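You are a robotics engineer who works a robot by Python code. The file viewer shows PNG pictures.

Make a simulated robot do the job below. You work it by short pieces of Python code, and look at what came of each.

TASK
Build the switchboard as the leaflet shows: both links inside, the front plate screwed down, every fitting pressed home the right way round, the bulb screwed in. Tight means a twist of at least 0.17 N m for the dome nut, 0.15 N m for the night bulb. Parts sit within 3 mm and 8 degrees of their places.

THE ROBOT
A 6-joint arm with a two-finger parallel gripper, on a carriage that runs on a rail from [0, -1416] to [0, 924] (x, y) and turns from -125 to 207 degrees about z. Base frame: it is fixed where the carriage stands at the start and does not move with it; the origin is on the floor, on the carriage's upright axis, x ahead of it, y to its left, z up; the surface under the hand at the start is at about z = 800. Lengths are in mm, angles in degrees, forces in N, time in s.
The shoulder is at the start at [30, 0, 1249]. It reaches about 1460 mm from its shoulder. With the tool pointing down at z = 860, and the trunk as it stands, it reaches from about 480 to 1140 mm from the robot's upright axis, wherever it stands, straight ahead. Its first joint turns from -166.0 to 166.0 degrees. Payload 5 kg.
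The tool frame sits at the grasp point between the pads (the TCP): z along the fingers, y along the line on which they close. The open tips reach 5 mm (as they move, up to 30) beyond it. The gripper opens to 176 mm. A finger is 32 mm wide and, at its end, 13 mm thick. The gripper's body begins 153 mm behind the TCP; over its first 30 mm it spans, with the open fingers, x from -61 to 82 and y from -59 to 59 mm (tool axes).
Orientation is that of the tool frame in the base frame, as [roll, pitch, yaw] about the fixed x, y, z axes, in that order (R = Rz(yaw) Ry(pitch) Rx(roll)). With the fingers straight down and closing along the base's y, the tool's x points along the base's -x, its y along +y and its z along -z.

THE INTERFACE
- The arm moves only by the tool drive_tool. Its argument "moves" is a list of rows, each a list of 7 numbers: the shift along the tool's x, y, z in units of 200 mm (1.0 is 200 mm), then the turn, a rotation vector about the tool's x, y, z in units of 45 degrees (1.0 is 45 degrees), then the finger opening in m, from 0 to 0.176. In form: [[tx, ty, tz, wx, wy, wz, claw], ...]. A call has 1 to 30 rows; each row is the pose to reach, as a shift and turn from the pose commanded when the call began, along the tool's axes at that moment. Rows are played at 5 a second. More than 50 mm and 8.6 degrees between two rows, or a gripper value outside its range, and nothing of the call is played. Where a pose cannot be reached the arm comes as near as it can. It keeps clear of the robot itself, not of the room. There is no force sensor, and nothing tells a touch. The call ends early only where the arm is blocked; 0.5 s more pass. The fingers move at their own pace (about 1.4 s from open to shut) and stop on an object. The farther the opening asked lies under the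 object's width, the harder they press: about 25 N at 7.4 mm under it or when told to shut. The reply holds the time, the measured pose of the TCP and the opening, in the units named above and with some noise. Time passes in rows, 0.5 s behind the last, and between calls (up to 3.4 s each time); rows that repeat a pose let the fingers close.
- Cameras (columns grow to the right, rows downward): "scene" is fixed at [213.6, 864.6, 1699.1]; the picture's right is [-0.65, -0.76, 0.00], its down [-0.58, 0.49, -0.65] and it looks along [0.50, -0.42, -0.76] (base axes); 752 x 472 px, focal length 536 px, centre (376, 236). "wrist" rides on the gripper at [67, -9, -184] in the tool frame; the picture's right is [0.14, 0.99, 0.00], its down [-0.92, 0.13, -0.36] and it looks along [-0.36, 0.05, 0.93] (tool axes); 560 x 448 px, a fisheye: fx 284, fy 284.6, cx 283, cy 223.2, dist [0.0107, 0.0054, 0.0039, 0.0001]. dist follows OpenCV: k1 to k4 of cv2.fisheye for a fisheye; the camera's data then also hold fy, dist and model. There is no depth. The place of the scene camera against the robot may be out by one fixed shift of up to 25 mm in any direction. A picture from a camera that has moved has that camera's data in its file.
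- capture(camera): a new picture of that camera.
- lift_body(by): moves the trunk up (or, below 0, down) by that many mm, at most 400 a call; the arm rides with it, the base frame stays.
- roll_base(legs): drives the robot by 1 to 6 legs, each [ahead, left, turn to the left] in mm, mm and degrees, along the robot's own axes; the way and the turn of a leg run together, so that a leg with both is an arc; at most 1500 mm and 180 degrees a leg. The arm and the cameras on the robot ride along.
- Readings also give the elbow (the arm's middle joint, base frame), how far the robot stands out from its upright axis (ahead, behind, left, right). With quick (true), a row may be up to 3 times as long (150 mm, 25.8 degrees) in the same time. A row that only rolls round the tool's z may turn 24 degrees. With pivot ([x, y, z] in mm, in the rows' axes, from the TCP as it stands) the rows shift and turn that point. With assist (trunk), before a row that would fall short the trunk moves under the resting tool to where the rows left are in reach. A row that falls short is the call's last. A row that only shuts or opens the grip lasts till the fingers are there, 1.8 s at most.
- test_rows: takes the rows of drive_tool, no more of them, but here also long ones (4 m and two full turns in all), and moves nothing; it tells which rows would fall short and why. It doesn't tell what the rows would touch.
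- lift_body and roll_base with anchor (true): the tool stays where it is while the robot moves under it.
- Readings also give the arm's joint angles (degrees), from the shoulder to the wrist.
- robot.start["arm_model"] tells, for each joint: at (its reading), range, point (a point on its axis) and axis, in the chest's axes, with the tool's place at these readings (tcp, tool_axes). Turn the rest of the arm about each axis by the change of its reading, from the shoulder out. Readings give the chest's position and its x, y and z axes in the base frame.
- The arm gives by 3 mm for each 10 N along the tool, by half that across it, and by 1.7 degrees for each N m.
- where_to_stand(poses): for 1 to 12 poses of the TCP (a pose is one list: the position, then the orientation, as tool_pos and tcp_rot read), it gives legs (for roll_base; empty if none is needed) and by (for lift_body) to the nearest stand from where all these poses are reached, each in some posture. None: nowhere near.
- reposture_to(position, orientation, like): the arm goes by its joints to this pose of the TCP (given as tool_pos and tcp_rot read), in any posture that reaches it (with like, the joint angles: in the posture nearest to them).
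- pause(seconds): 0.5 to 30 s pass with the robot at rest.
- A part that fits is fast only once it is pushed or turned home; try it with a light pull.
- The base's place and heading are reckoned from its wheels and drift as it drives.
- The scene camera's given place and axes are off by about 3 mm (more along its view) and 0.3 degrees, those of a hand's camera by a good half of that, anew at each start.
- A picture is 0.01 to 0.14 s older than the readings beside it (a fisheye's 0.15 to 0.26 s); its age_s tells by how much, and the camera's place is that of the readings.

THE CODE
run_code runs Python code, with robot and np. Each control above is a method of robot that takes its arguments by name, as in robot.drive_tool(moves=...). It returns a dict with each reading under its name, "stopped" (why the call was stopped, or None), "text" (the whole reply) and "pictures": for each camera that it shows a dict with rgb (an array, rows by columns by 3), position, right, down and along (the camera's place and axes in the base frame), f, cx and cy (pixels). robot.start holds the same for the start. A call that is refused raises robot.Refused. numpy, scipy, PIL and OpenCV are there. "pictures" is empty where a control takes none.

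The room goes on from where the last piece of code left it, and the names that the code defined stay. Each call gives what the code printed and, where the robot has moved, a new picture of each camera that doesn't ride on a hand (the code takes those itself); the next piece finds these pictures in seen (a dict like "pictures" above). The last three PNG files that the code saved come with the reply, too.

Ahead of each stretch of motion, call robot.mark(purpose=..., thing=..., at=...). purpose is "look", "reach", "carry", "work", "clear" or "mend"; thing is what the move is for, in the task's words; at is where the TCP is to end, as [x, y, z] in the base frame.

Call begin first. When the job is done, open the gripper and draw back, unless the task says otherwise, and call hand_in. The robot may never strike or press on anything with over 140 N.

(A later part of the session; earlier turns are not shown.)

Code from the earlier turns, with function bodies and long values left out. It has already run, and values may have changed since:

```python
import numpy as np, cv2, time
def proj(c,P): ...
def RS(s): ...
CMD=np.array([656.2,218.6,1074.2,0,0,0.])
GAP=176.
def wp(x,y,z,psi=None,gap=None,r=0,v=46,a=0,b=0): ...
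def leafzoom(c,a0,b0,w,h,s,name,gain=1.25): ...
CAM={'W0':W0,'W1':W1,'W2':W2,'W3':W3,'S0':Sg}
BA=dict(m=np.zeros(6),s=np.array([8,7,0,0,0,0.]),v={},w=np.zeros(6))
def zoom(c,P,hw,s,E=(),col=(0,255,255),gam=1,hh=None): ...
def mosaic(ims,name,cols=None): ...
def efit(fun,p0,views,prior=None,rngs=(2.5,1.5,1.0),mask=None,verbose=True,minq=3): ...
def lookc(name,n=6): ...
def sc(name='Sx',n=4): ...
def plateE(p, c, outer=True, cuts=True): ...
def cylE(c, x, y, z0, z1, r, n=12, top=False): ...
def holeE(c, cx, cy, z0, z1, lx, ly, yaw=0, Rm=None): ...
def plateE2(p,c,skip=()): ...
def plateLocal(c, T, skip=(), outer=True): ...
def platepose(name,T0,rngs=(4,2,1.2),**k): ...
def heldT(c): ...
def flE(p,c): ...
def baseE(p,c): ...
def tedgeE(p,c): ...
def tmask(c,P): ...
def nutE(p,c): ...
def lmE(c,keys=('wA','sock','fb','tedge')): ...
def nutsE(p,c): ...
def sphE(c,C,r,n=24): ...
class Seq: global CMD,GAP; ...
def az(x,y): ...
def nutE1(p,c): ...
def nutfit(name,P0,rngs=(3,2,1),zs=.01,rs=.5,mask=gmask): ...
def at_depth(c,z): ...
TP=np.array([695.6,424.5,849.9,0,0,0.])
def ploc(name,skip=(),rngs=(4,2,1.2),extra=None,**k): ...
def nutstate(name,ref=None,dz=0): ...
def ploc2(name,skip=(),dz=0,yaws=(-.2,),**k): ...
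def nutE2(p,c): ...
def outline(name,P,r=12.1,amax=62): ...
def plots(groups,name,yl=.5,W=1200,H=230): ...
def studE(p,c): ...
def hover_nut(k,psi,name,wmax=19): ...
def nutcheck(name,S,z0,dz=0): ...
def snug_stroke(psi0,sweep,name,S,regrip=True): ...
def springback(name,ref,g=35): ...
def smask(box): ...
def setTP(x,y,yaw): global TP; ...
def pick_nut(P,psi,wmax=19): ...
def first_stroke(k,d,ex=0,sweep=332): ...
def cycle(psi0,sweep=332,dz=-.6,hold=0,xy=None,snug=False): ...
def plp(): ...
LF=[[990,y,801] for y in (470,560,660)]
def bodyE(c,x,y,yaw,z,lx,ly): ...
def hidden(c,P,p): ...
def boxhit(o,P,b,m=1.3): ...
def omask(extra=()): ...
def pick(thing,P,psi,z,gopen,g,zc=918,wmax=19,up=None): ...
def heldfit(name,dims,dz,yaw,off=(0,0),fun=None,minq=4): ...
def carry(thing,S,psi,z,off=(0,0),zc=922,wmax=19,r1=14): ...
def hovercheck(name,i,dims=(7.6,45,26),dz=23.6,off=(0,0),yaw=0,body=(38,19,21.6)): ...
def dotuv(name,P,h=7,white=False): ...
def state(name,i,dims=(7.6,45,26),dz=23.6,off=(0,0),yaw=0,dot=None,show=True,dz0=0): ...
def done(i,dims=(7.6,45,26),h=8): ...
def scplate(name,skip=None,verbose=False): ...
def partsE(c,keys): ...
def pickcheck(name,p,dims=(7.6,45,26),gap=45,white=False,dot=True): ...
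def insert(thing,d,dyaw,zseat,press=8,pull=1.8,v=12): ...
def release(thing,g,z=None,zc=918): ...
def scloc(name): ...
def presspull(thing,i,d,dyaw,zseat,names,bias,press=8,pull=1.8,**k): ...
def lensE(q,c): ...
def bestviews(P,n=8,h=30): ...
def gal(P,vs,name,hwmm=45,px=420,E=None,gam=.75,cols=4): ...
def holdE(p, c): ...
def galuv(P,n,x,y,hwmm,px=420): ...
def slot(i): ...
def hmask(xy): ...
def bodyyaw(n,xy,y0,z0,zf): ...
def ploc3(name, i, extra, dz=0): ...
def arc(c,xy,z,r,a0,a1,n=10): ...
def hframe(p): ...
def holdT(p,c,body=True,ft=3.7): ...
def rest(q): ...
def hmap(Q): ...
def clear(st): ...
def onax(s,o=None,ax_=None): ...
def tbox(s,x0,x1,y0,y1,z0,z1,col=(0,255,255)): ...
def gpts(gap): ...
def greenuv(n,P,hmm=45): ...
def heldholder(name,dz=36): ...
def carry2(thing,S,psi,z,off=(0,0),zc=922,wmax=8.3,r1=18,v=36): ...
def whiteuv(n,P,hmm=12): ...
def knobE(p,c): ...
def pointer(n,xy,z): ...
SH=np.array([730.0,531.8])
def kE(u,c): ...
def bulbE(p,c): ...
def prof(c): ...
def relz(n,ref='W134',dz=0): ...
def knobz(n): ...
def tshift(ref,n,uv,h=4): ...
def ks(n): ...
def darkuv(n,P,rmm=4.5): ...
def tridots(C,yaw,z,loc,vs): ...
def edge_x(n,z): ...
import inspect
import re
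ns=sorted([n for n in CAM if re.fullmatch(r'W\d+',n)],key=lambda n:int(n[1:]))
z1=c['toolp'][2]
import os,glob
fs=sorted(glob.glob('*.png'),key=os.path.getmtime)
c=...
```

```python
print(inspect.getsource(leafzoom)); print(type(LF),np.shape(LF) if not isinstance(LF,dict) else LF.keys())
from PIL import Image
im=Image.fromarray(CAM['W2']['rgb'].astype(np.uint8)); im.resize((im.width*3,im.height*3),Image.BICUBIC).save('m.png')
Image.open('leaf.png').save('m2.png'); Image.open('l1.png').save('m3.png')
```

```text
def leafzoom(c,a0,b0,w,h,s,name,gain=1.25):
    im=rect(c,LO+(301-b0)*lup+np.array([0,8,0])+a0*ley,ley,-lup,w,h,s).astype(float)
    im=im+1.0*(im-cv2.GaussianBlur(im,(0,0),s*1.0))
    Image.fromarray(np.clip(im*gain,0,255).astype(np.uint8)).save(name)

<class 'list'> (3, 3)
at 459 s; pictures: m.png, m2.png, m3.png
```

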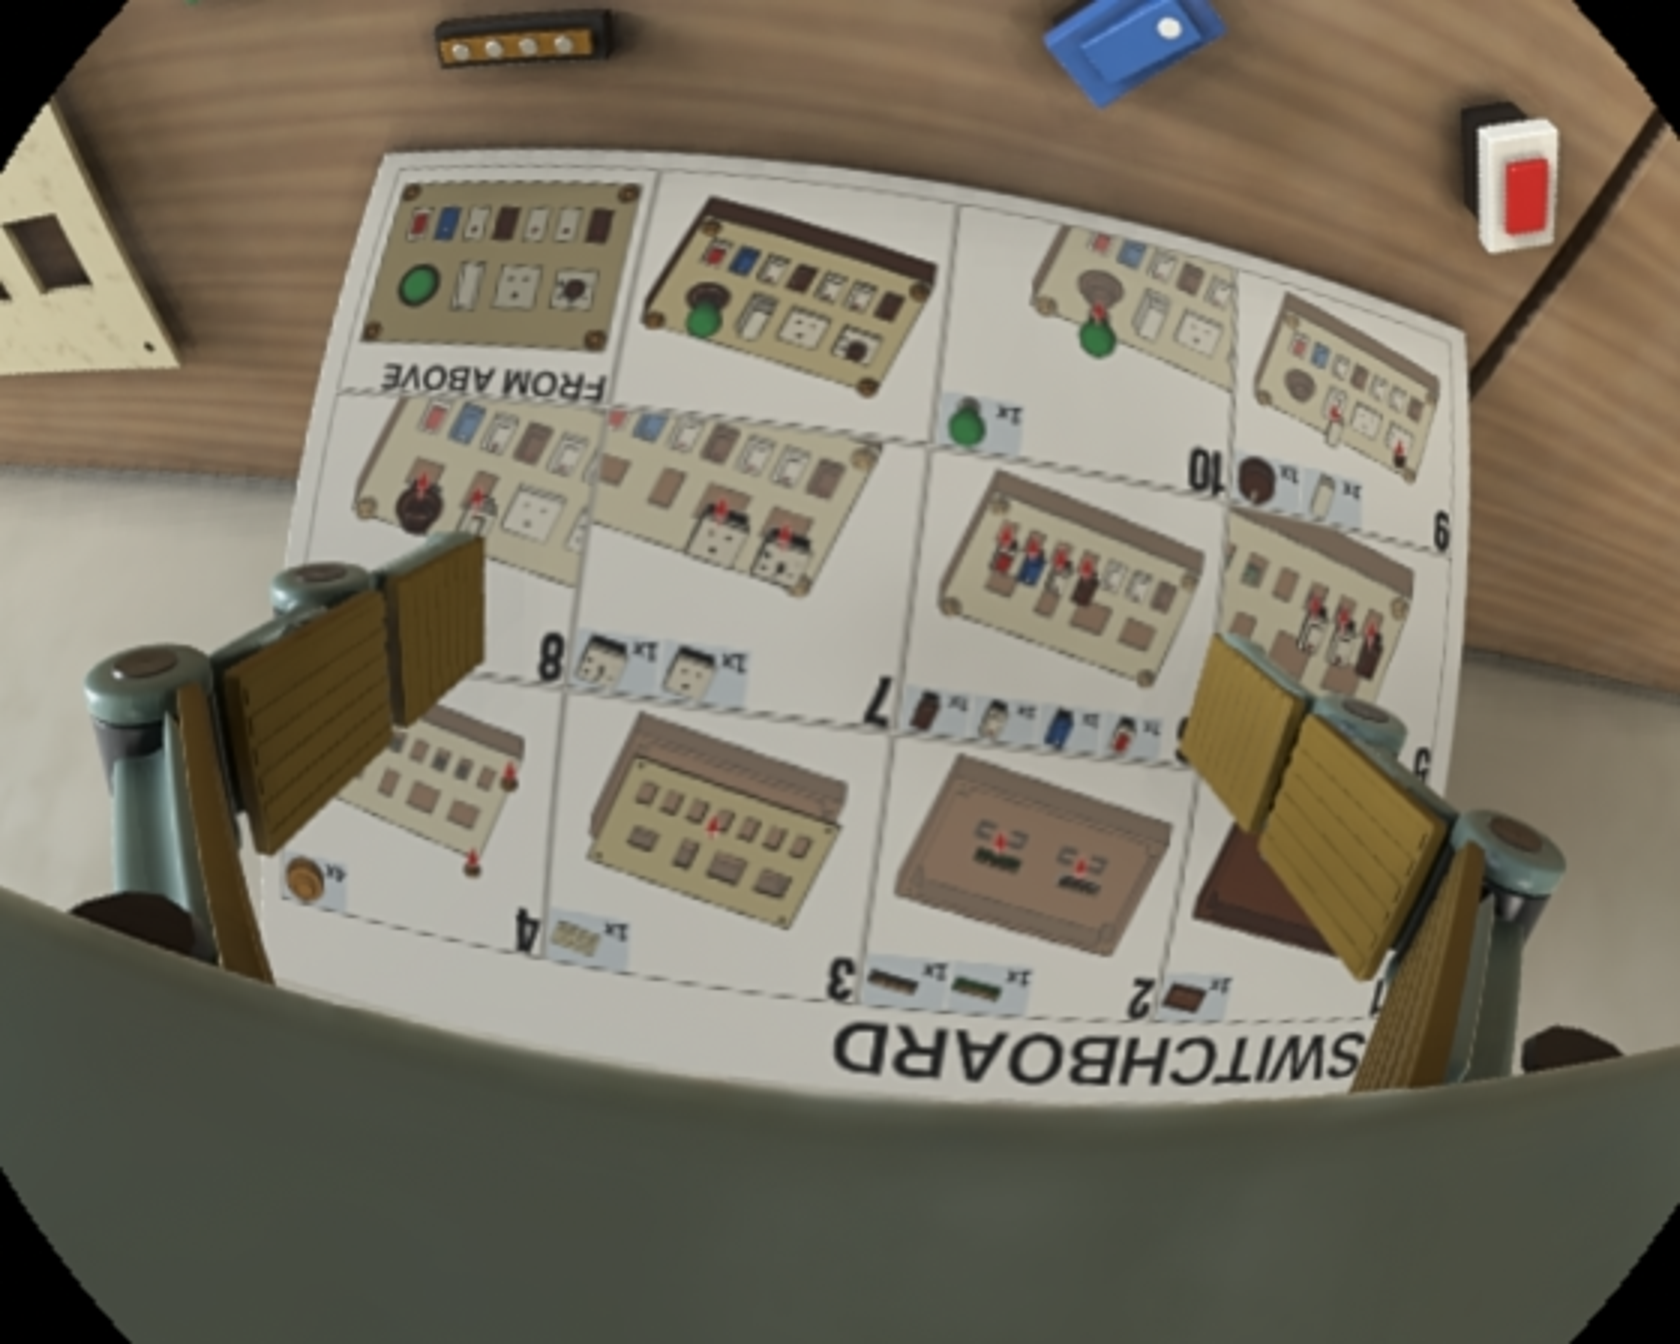

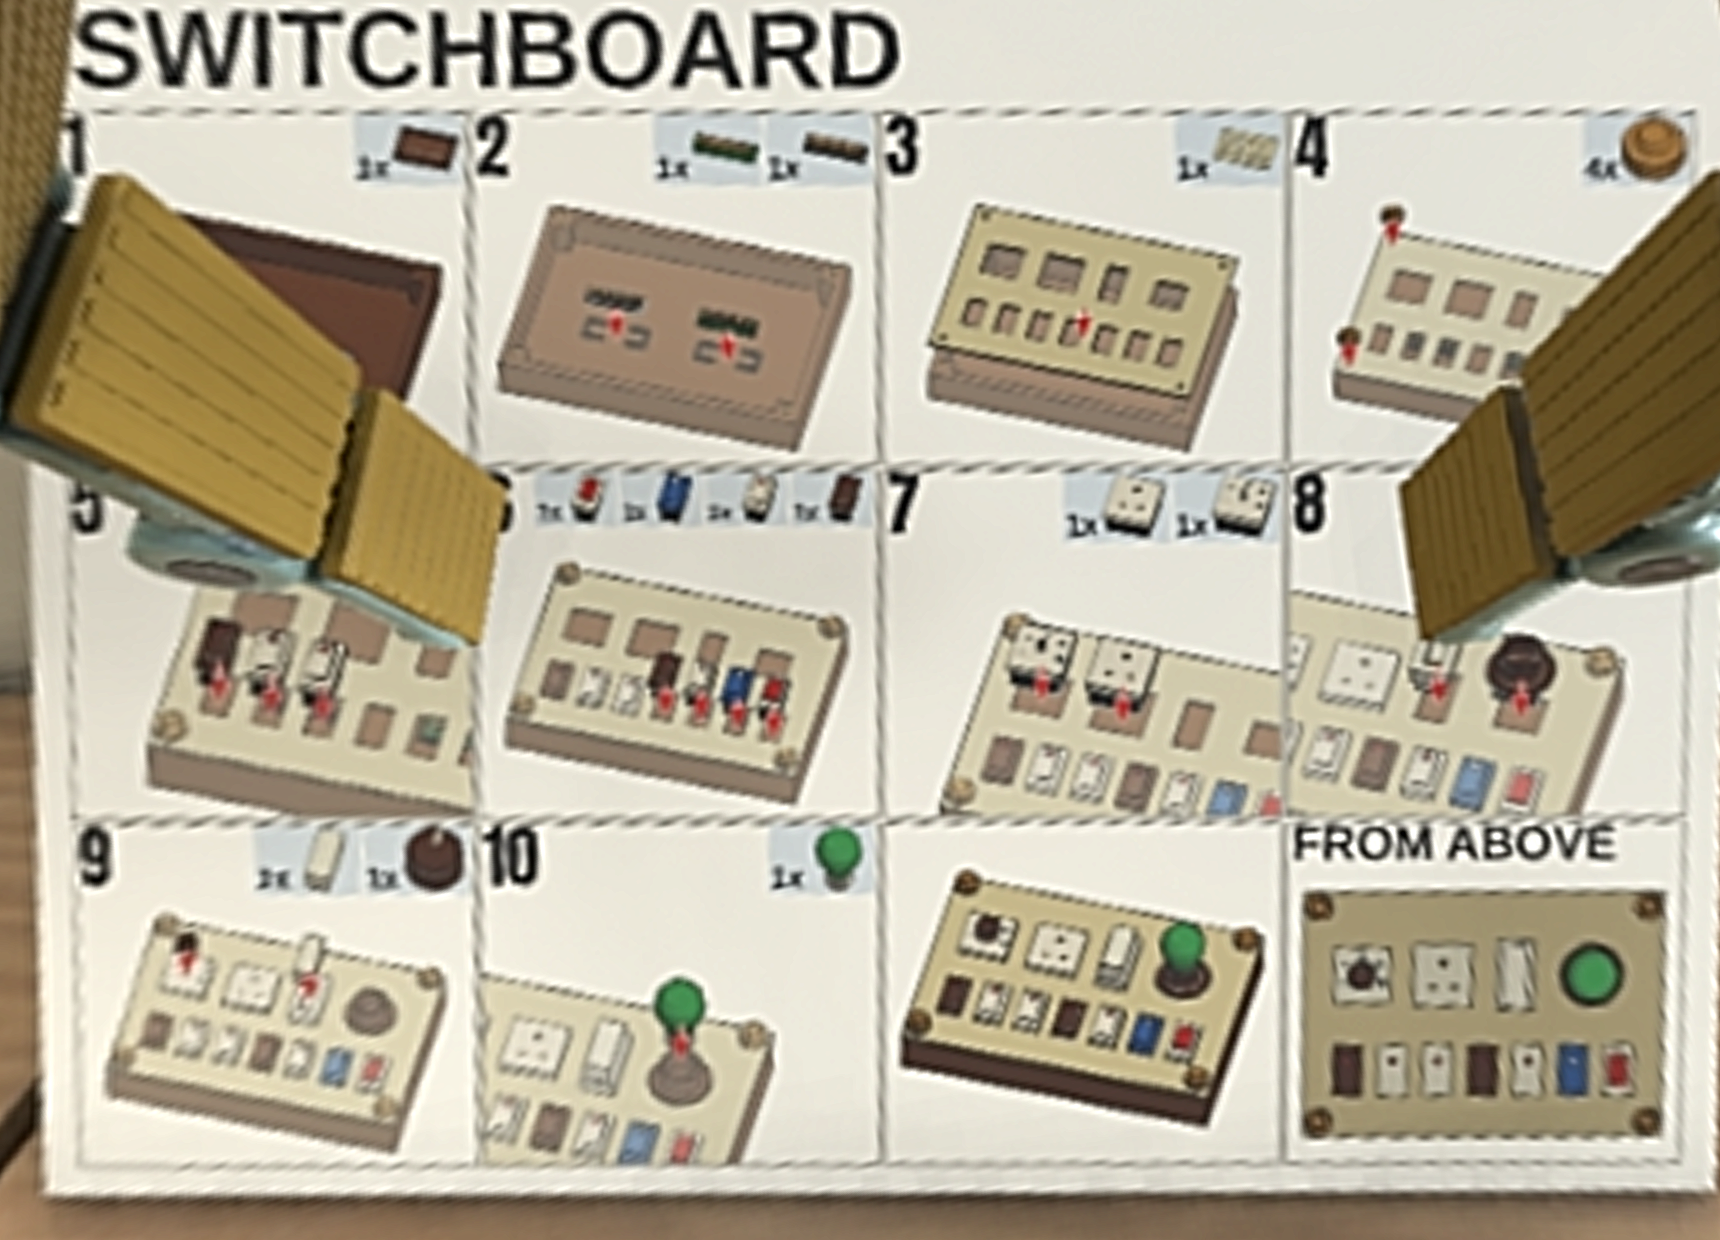

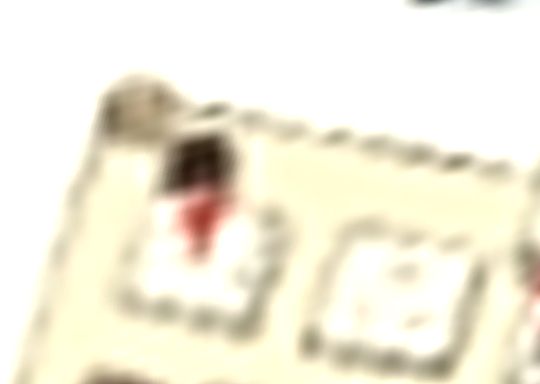

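```python
robot.mark(purpose='work',thing='knob',at=[729.0,531.9,891])
Seq().go(wp(729.0,531.9,891.0,v=6)).grip(10).hold(3).run()
lookc('W157'); c=relz('W157',dz=0); ks('W157'); print('edge',edge_x('W157',858))
z1=c['toolp'][2]
Seq().go(wp(729.0,531.9,z1+1.7,v=1.5)).hold(2).run()
lookc('W158'); c=relz('W158',dz=-1); ks('W158'); print('edge',edge_x('W158',858),'rose %.2f'%(c['toolp'][2]-z1))
```

```text
rows 5 t 459.8 cmd [729.  531.9 891.    1.5   0.    0. ] err [-1.  -0.9  0.2] rot err [-0.1 -0.   0.2] gap 26.0 J [-9.9, 34.9, 0.0, 111.0, 0.0, 34.2, 8.1] chest z 1080.8
W157 21 cmd 891.0 tool [729.4 531.6 890.5] [ 0.1 -0.2  0.2] res 0.07
W157 shift px [-0.  -0.5] x,y at 872.3: 3.64 0.10
edge 0.047977581753798404
rows 3 t 460.5 cmd [729.  531.9 892.2   1.5   0.    0. ] err [-1.  -0.9 -1. ] rot err [-0.1 -0.   0.2] gap 26.0 J [-9.9, 34.9, 0.0, 111.0, 0.0, 34.1, 8.2] chest z 1080.8
W158 21 cmd 892.2 tool [729.4 531.6 890.5] [ 0.1 -0.2  0.2] res 0.07
W158 shift px [ 0.  -0.5] x,y at 872.3: 3.64 0.12
edge 0.06487855141290311 rose 0.01
at 461 s; pictures: scene
```

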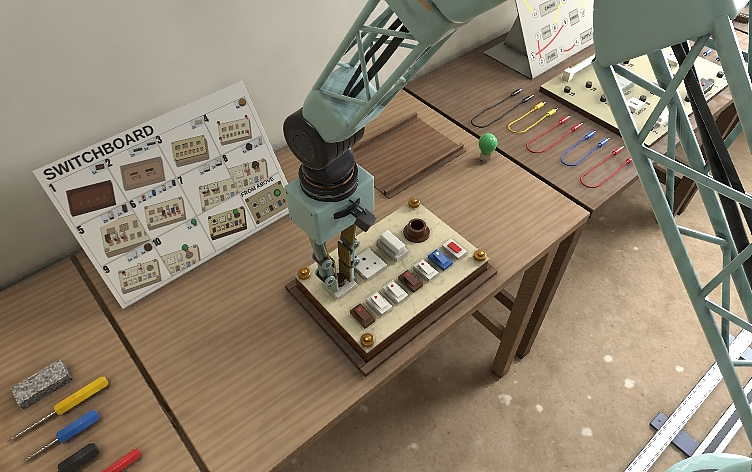

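```python
robot.mark(purpose='clear',thing='knob',at=[729.0,531.9,922])
s=Seq(); s.st.append((np.r_[CMD[:2],890.5,CMD[3:]],GAP)); s.grip(38).hold(1).run()
B=np.array([827.3,1.4,852.4])
robot.mark(purpose='reach',thing='night bulb',at=[B[0],B[1],865])
s=Seq().go(wp(CMD[0],CMD[1],926,CMD[3],r=16),wp(B[0],B[1],926,132,gap=62,r=14),wp(B[0],B[1],907,132,v=14),wmax=19).hold(1)
o=clear(s.st); print('min clearance %.1f'%o[2:,6].min(),'J6 range',o[:,-1].min(),o[:,-1].max(),len(s.st))
s.run(quick=True)
c=lookc('W159'); sc('S159',4)
mosaic([zoom('W159',B,70,5,sphE(c,B,21.9),gam=.8)],'m.png')
```

```text
rows 3 t 461.6 cmd [729.  531.9 890.5   1.5   0.    0. ] err [-0.6 -1.3  0.9] rot err [-0.1 -0.   0.2] gap 38.0 J [-9.8, 34.8, 0.0, 111.1, 0.0, 34.1, 8.1] chest z 1080.8
min clearance -4.5 J6 range -159.11972002916733 8.408642777774814 16
rows 16 t 465.3 cmd [827.3   1.4 907.  132.    0.    0. ] err [ 0.1 -2.7  1.6] rot err [0.1 0.1 0.1] gap 62.0 J [27.2, 46.2, 0.0, 82.1, 0.1, 51.8, -159.5] chest z 1080.8
at 465 s; pictures: scene, m.png
```

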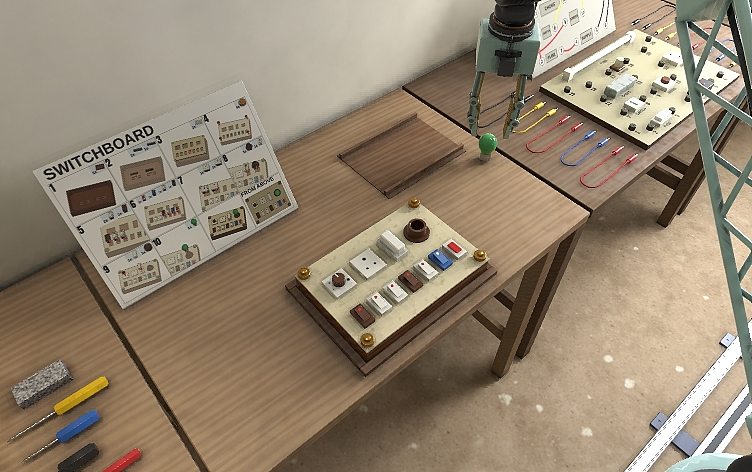

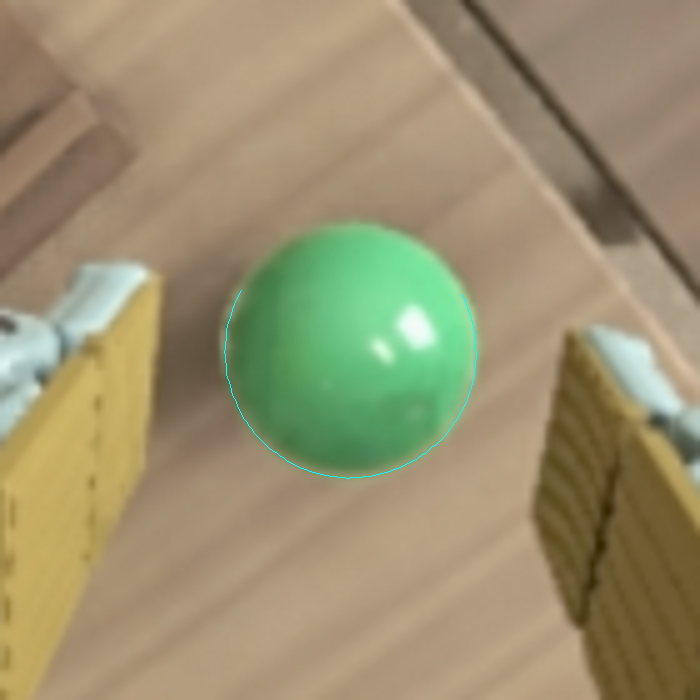

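```python
print(o[:,[0,1,2,3,6]].round(1))
def sphF(c,C,r,n=32):
    C=np.array(C,float); d=C-c['position']; D=np.linalg.norm(d); d/=D; a=np.cross(d,[0,0,1.]); a/=np.linalg.norm(a); b=np.cross(a,d)
    t=np.linspace(0,2*np.pi,n+1); P=C-d*r*r/D+r*np.sqrt(1-r*r/D/D)*(np.cos(t)[:,None]*a+np.sin(t)[:,None]*b); return list(zip(P[:-1],P[1:]))
p=efit(lambda p,c:sphF(c,[p[0],p[1],852.4],p[2]),[B[0],B[1],22],['W159'],minq=2)
print('tool-frame offset',(RS(CMD).T@(np.r_[p[:2],852.4]-CMD[:3])).round(2))
a=CAM['S159']['rgb'].astype(float); b=CAM['S143']['rgb'].astype(float)
uv=proj(CAM['S159'],np.array([[695,424,860.]]))[0].astype(int)
cr=lambda I:Image.fromarray(np.clip(I[uv[1]-105:uv[1]+100,uv[0]-115:uv[0]+115],0,255).astype(np.uint8)).resize((920,820),Image.BICUBIC)
mosaic([cr(a),cr(np.abs(a-b)*4)],'m.png')
```

```text
[[729.  531.9 902.3   1.5  -0.2]
 [731.6 518.  925.9   4.9  23.4]
 [739.8 473.8 926.   15.8  23.5]
 [748.  429.4 926.   26.7  23.5]
 [756.2 384.9 926.   37.7  23.5]
 [764.5 340.4 926.   48.6  23.5]
 [772.7 296.  926.   59.5  23.5]
 [781.  251.5 926.   70.5  43.5]
 [789.2 207.  926.   81.4  89.5]
 [797.4 162.6 926.   92.4  96.5]
 [805.7 118.1 926.  103.3  96.5]
 [813.9  73.6 926.  114.2  96.5]
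 [822.1  29.7 926.  125.   14.5]
 [827.1   2.4 918.4 131.8   6.9]
 [827.3   1.4 907.  132.   -4.5]
 [827.3   1.4 907.  132.   -4.5]]
fit [827.58   0.65  21.66] sd [0.08 0.08 0.05] [(31, 0.14)]
tool-frame offset [ 0.7  0.3 54.6]
at 465 s; pictures: m.png
```

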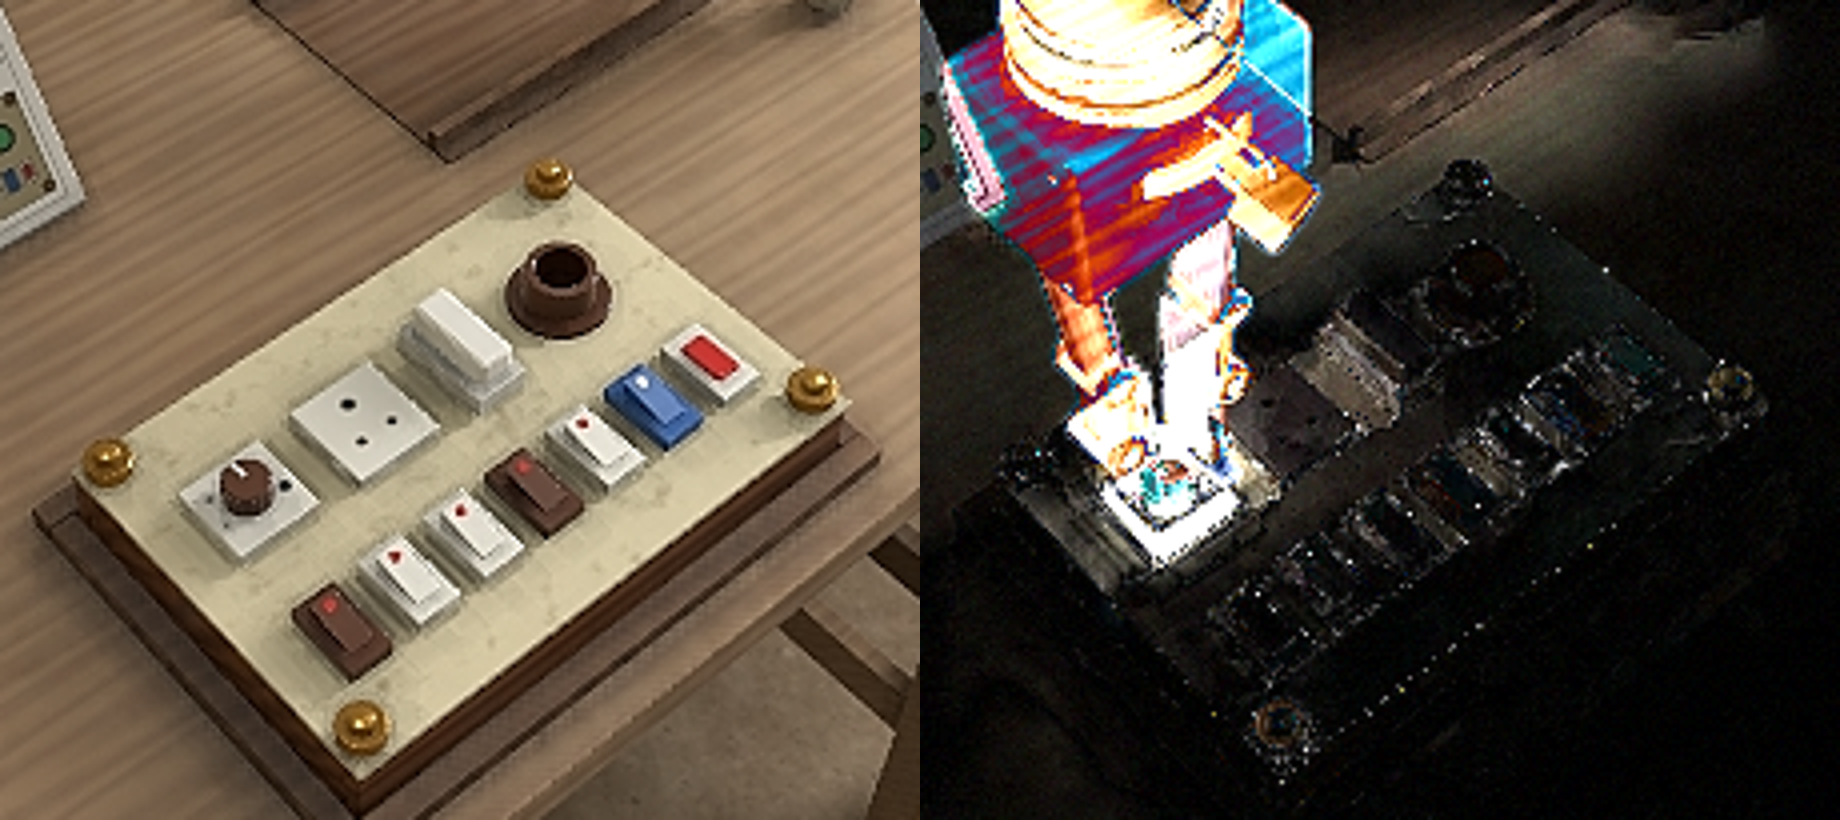

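```python
robot.mark(purpose='reach',thing='night bulb',at=[827.5,0.8,865])
Seq().go(wp(827.5,0.8,880,r=4,v=18),wp(827.5,0.8,865,v=10)).grip(38.5).hold(3).run()
c=lookc('W160'); sc('S160',4)
p=efit(lambda p,c:sphF(c,[p[0],p[1],852.4],p[2]),[827.5,.8,22],['W160'],minq=2)
print('tool-frame offset',(RS(CMD).T@(np.r_[p[:2],852.4]-CMD[:3])).round(2))
mosaic([zoom('W160',B,75,5,sphF(c,[p[0],p[1],852.4],p[2]),gam=.8),zoom('S160',B,42,9,[],gam=.8)],'m.png')
```

```text
rows 8 t 467.7 cmd [827.5   0.8 865.  132.    0.    0. ] err [-0.5 -1.9  2.6] rot err [0.1 0.1 0. ] gap 43.4 J [27.2, 48.5, 0.0, 83.2, 0.1, 48.5, -159.5] chest z 1080.8
fit [827.44   0.63  22.04] sd [0.06 0.05 0.04] [(54, 0.18)]
tool-frame offset [ 0.1  0.2 12.6]
at 468 s; pictures: scene, m.png
```

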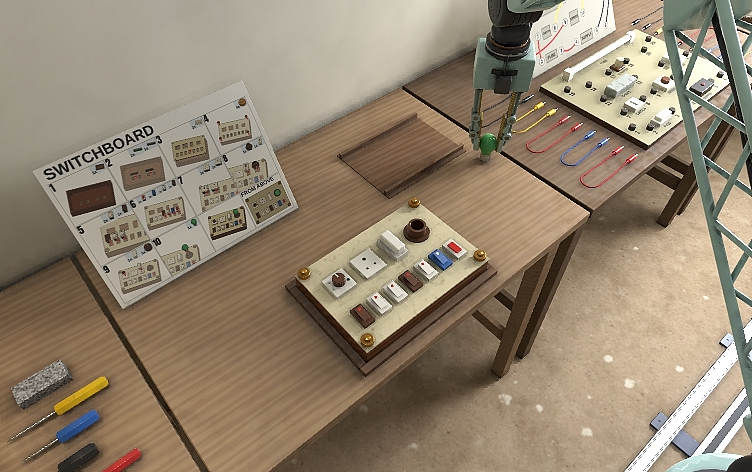

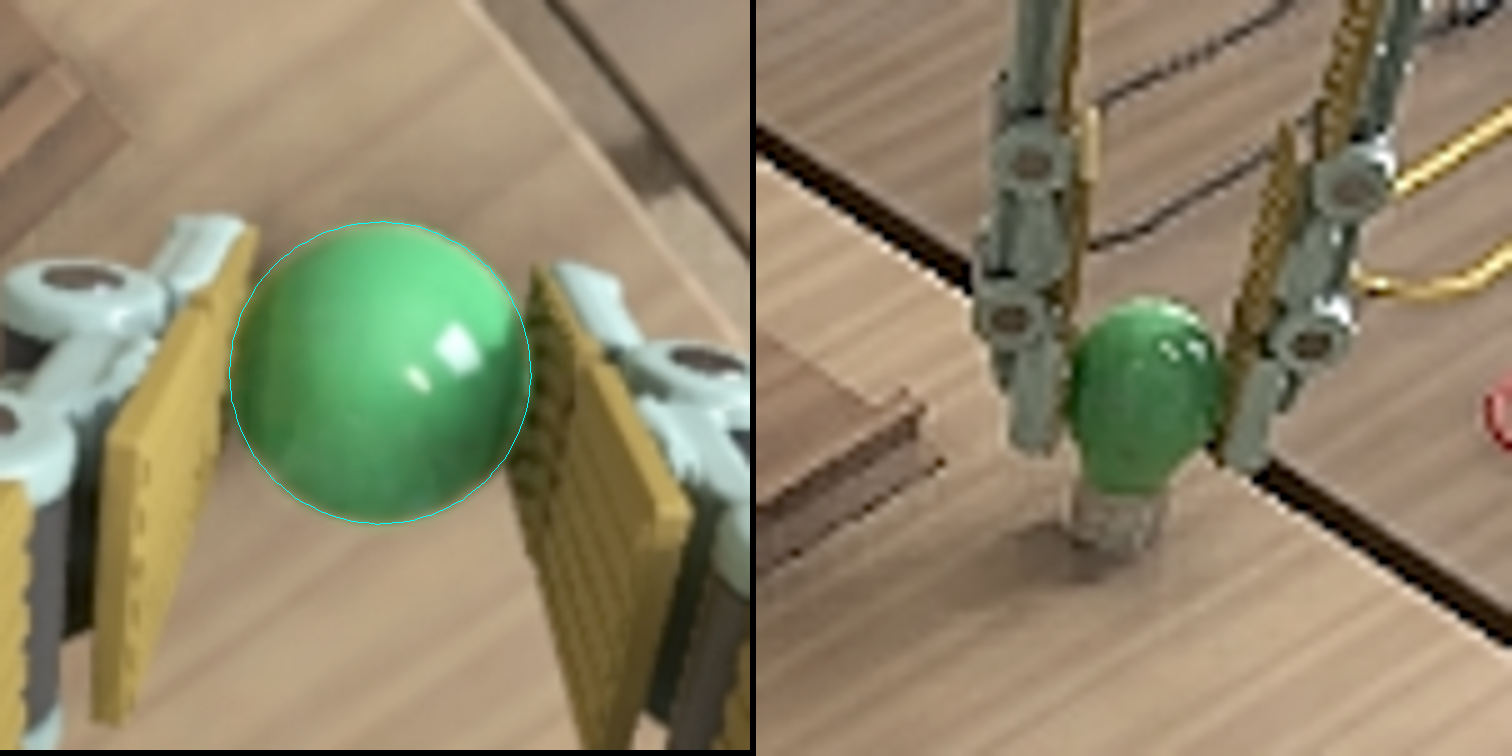

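```python
H=slot(10); print(H)
robot.mark(purpose='carry',thing='night bulb',at=[H[0],H[1],925])
s=Seq().go(wp(CMD[0],CMD[1],886,132,r=12,v=12),wp(782,150,898,142,r=60,v=34),wp(750,255,951,151,r=30,v=34),wp(H[0]-.1,H[1]-.2,951,158,r=6,v=26),wp(H[0]-.1,H[1]-.2,945,158,v=5),acc=.25).hold(2)
o=clear(s.st); print(o[:,[0,1,2,3,-1]].round(1)[::2]); print('J6',o[:,-1].min())
s.run()
c=lookc('W161'); sc('S161',4)
mosaic([zoom('W161',[H[0],H[1],900],200,2,plateLocal(c,TP),gam=.8),zoom('S161',[H[0],H[1],900],44,9,[],gam=.8)],'m.png')
```

```text
[730.6 327.8]
[[ 827.5    0.8  871.8  132.  -159.1]
 [ 819.1   28.3  888.2  133.8 -159.6]
 [ 800.6   88.9  893.1  137.9 -160.5]
 [ 782.3  149.   903.5  142.2 -161.3]
 [ 764.9  206.   926.2  146.8 -162.3]
 [ 748.7  260.3  948.7  151.6 -163.3]
 [ 735.7  308.4  951.   156.1 -164.3]
 [ 730.5  327.6  945.   158.  -164.7]
 [ 730.5  327.6  945.   158.  -164.7]]
J6 -164.6884575996612
rows 17 t 471.3 cmd [730.5 327.6 945.  158.    0.    0. ] err [-0.3 -1.5  0.6] rot err [ 0.   0.1 -0.4] gap 43.4 J [6.8, 31.1, 0.0, 109.7, 0.1, 39.4, -164.8] chest z 1080.8
at 471 s; pictures: scene, m.png
```

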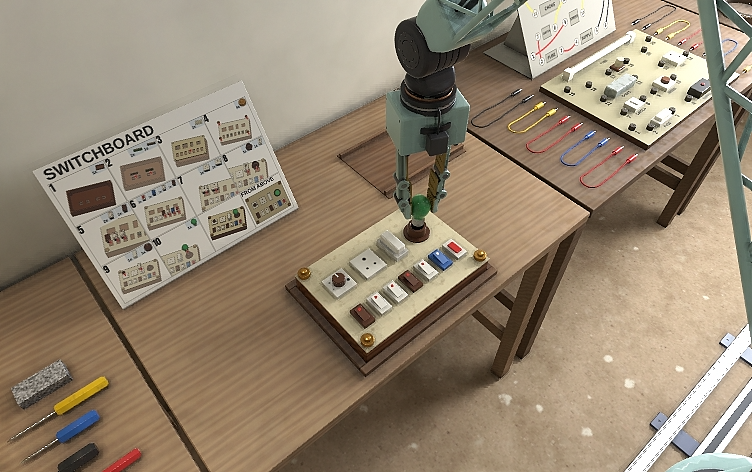

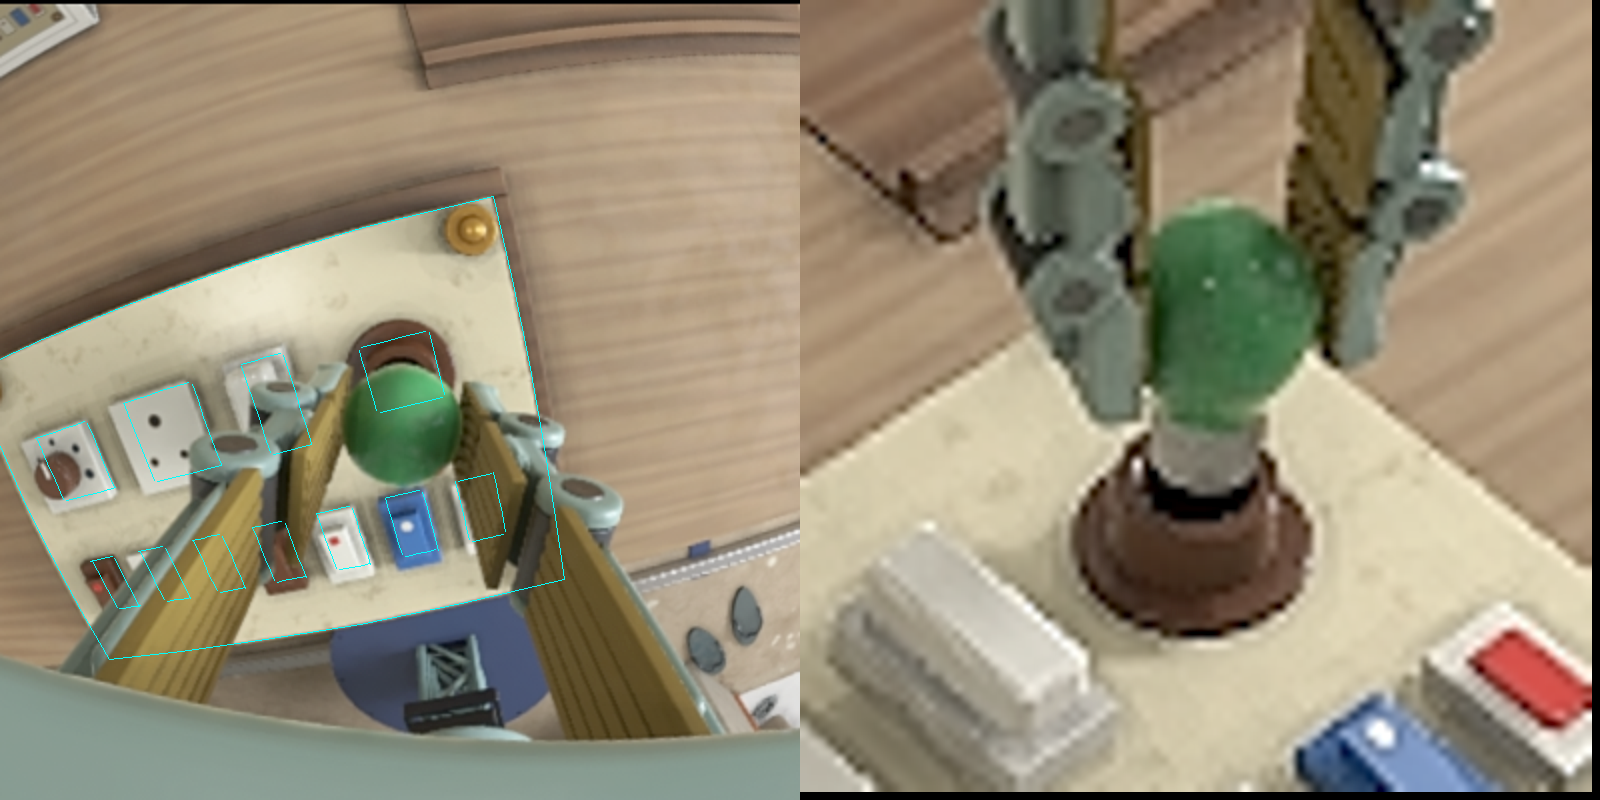

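```python
c=ploc3('W161',None,[(H[0],H[1],0,849,960,50,50)],0); print(c['toolp'],BA['v']['W161'])
c=CAM['W161']
p=efit(lambda p,c:sphF(c,[p[0],p[1],c['toolp'][2]-12.6],p[2]),[H[0],H[1],22],['W161'],minq=2)
print('sphere vs hand',(p[:2]-c['toolp'][:2]).round(2),'vs holder',(p[:2]-H).round(2))
```

```text
W161 220 edge pts, med 0.09 corr [-0.1  -0.57 -0.1  -0.11  0.06 -0.08]
[730.4 327.1 944.9] [-0.1 -0.6 -0.1 -0.1  0.1 -0.1]
fit [730.53 326.86  22.06] sd [0.05 0.05 0.04] [(56, 0.24)]
sphere vs hand [ 0.1 -0.2] vs holder [-0.1 -1. ]
at 471 s; pictures: none, as the robot has not moved
```

```python
cs=scloc('S161'); cw=CAM['W161']
fh=lambda p,c: arc(c,p[:2],874.8,p[2],-50,50,8)+arc(c,p[:2],874.8,p[3],-45,45,8)+arc(c,p[:2],849.9,28,-80,80,12)
hw=efit(fh,[H[0],H[1],19,13.6],['W161'],minq=2)
hs=efit(lambda p,c: arc(c,p[:2],874.8,p[2],-70,70,10)+arc(c,p[:2],849.9,28,-85,85,12),[H[0],H[1],13.6],['S161'],minq=2)
zc=cw['toolp'][2]-12.6
ps=efit(lambda p,c:sphE(c,[p[0],p[1],zc],p[2]),[H[0],H[1],22],['S161'],minq=2)
def capE(p,c):
    E=arc(c,p[:2],p[2],p[3],-75,75,10); d=c['position'][:2]-p[:2]; a0=np.arctan2(d[1],d[0])
    for sg in (1,-1):
        q=p[:2]+p[3]*np.array([np.cos(a0+sg*np.pi/2),np.sin(a0+sg*np.pi/2)]); E.append((np.r_[q,p[2]+1],np.r_[q,p[2]+14]))
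    return E
pc=efit(capE,[H[0],H[1]-1,880,12.7],['S161'],prior=[5,5,.3,2],minq=2)
sc0=CAM['S160']; p0s=efit(lambda p,c:sphE(c,[p[0],p[1],852.4],p[2]),[827.4,.7,22],['S160'],minq=2); p0c=efit(capE,[827.4,.7,800,12.7],['S160'],prior=[5,5,.3,2],minq=2)
print('cap-globe now',(pc[:2]-ps[:2]).round(2),'on table',(p0c[:2]-p0s[:2]).round(2))
mosaic([zoom('W161',[H[0],H[1],870],45,9,fh(hw,cw),gam=.6),zoom('S161',[H[0],H[1],895],40,10,capE(pc,cs)+sphE(cs,[ps[0],ps[1],zc],ps[2])+arc(cs,hs[:2],874.8,hs[2],-70,70,10),gam=.7)],'m.png')
```

```text
fit [730.42 328.3   19.13  12.95] sd [0.07 0.09 0.17 0.25] [(38, 0.12)]
fit [730.53 327.99  14.07] sd [0.25 0.25 0.34] [(22, 0.11)]
fit [728.47 327.01  21.48] sd [0.32 0.46 0.25] [(21, 0.25)]
fit [731.63 325.05 880.01  12.8 ] sd [0.46 0.56 0.3  0.43] [(11, 0.1)]
fit [821.75   4.29  23.4 ] sd [0.36 0.56 0.24] [(22, 0.3)]
fit [829.62  -3.88 800.02  13.36] sd [0.54 0.66 0.3  0.41] [(11, 0.11)]
cap-globe now [ 3.2 -2. ] on table [ 7.9 -8.2]
at 471 s; pictures: m.png
```

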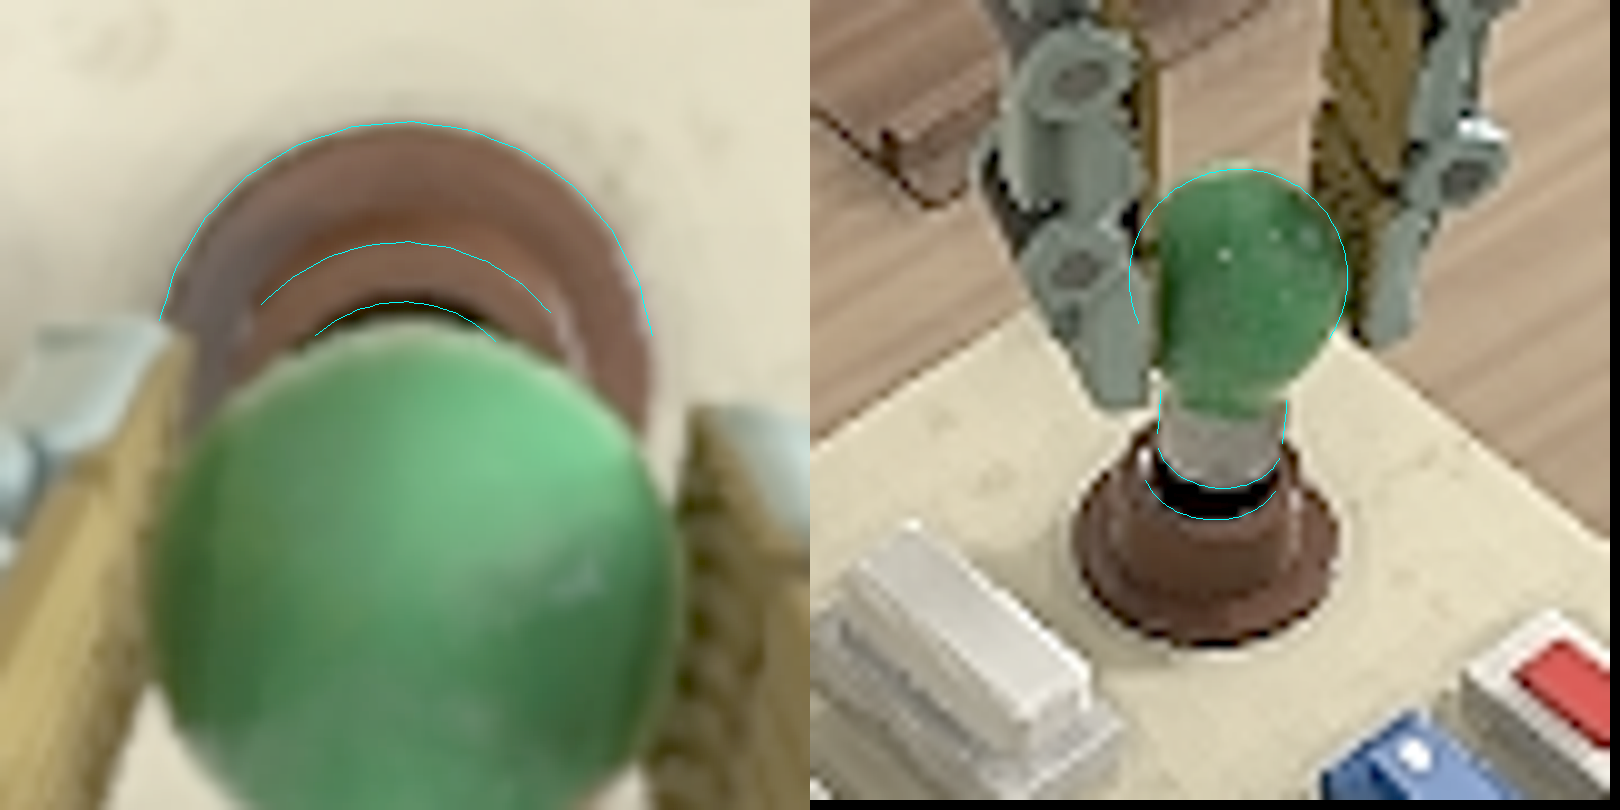

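```python
X,Y=730.5,328.65
robot.mark(purpose='carry',thing='night bulb',at=[X,Y,930])
Seq().go(wp(X,Y,942.5,r=1,v=3),wp(X,Y,933,v=3.5)).hold(2).run()
def bl(n,dz=0,show=True):
    lookc(n); c=ploc3(n,None,[(H[0],H[1],0,849,960,50,50)],dz); CAM[n]=c
    p=efit(lambda p,c:sphF(c,[p[0],p[1],c['toolp'][2]-12.6],p[2]),[H[0],H[1],22],[n],minq=2,verbose=False)
    print(n,'tool',c['toolp'].round(2),'give %.2f'%(c['toolp'][2]-CMD[2]),'yaw corr %.2f'%BA['v'][n][5],'globe in hand',(RS(CMD).T@np.r_[p[:2]-c['toolp'][:2],0])[:2].round(2),'r %.2f'%p[2],'globe-holder',(p[:2]-[730.5,328.05]).round(2))
    return c
bl('W162'); sc('S162',4)
mosaic([zoom('S162',[H[0],H[1],895],40,10,[],gam=.7)],'m.png')
```

```text
rows 6 t 472.6 cmd [730.5 328.6 933.  158.    0.    0. ] err [-0.7 -0.9  0.2] rot err [ 0.   0.1 -0.4] gap 43.4 J [6.7, 31.8, 0.0, 110.2, 0.0, 38.1, -164.6] chest z 1080.8
W162 227 edge pts, med 0.08 corr [-0.36 -0.17 -0.24 -0.14  0.12 -0.15]
W162 tool [730.1 328.5 932.8] give -0.24 yaw corr -0.15 globe in hand [0.1 0.2] r 22.17 globe-holder [-0.4  0.3]
at 473 s; pictures: scene, m.png
```

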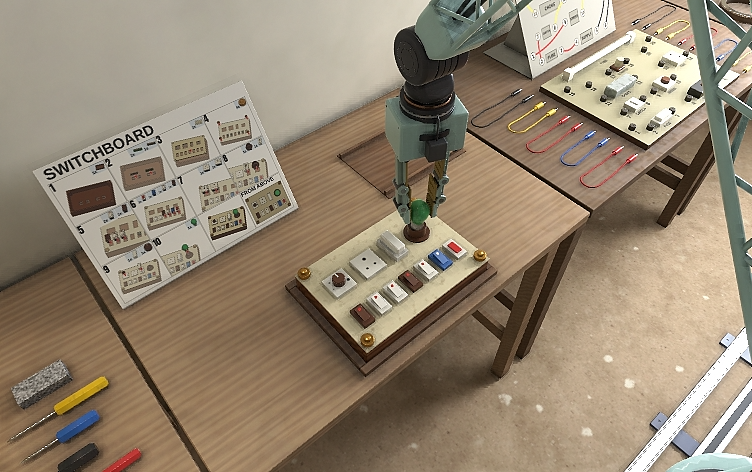

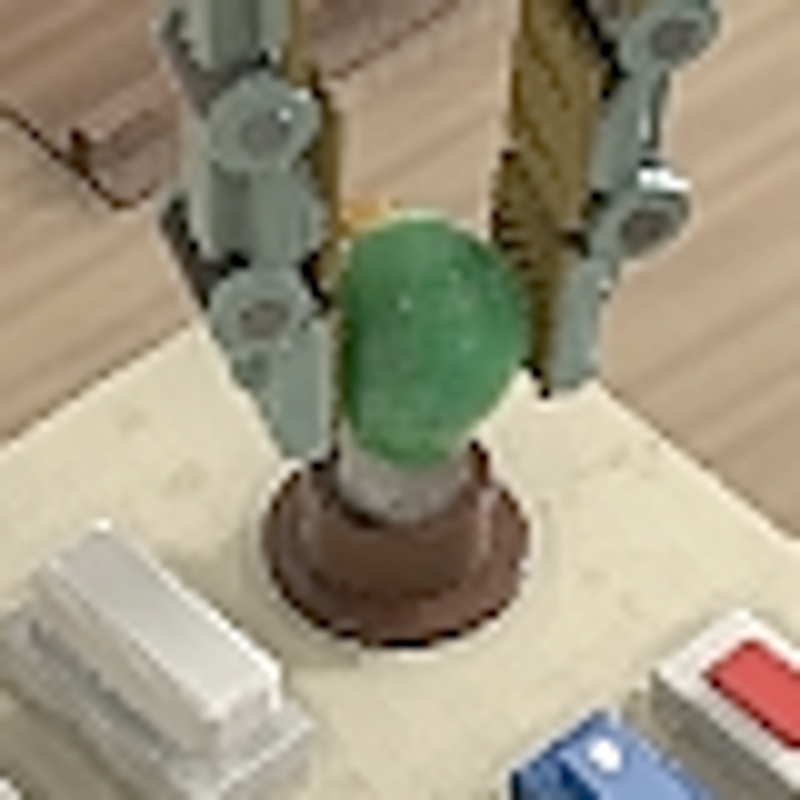

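```python
Seq().go(wp(730.6,328.55,927.5,v=3)).hold(2).run()
bl('W163',1); sc('S163',4)
```

```text
rows 4 t 473.5 cmd [730.6 328.6 927.5 158.    0.    0. ] err [-1.1 -2.6  0.7] rot err [ 0.1  0.2 -0.4] gap 43.4 J [6.7, 32.2, 0.0, 110.2, 0.0, 37.8, -164.7] chest z 1080.8
W163 223 edge pts, med 0.09 corr [ 0.26 -0.41  1.27 -0.17  0.09 -0.01]
W163 tool [730.9 328.1 928.8] give 1.27 yaw corr -0.01 globe in hand [0.2 0.1] r 22.25 globe-holder [ 0.5 -0.1]
at 474 s; pictures: scene
```

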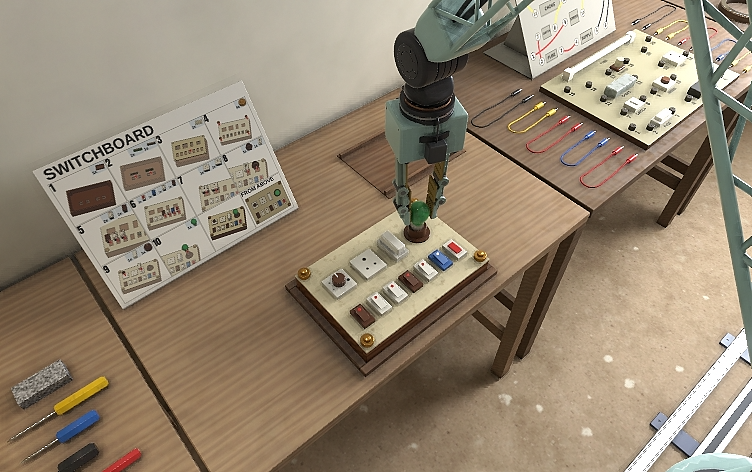

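```python
robot.mark(purpose='work',thing='night bulb',at=[CMD[0],CMD[1],922])
Seq().turn(-330,dz=-3,w=23.5).hold(2).run()
bl('W164',1); sc('S164',4)
mosaic([zoom('S164',[H[0],H[1],895],40,10,[],gam=.7),zoom('W164',[H[0],H[1],900],200,2,plateLocal(CAM['W164'],TP),gam=.8)],'m.png')
```

```text
rows 18 t 477.9 cmd [ 730.6  328.6  924.5 -172.     0.     0. ] err [-1.5 -1.2  0.4] rot err [ 0.2 -0.1 -0.3] gap 43.4 J [6.7, 32.3, 0.0, 110.5, 0.2, 37.2, 165.2] chest z 1080.8
W164 271 edge pts, med 0.09 corr [ 0.71 -0.5   0.36 -0.13  0.26  0.29]
W164 tool [731.3 328.1 924.9] give 0.36 yaw corr 0.29 globe in hand [0.1 0.2] r 22.30 globe-holder [ 0.9 -0.2]
at 478 s; pictures: scene, m.png
```

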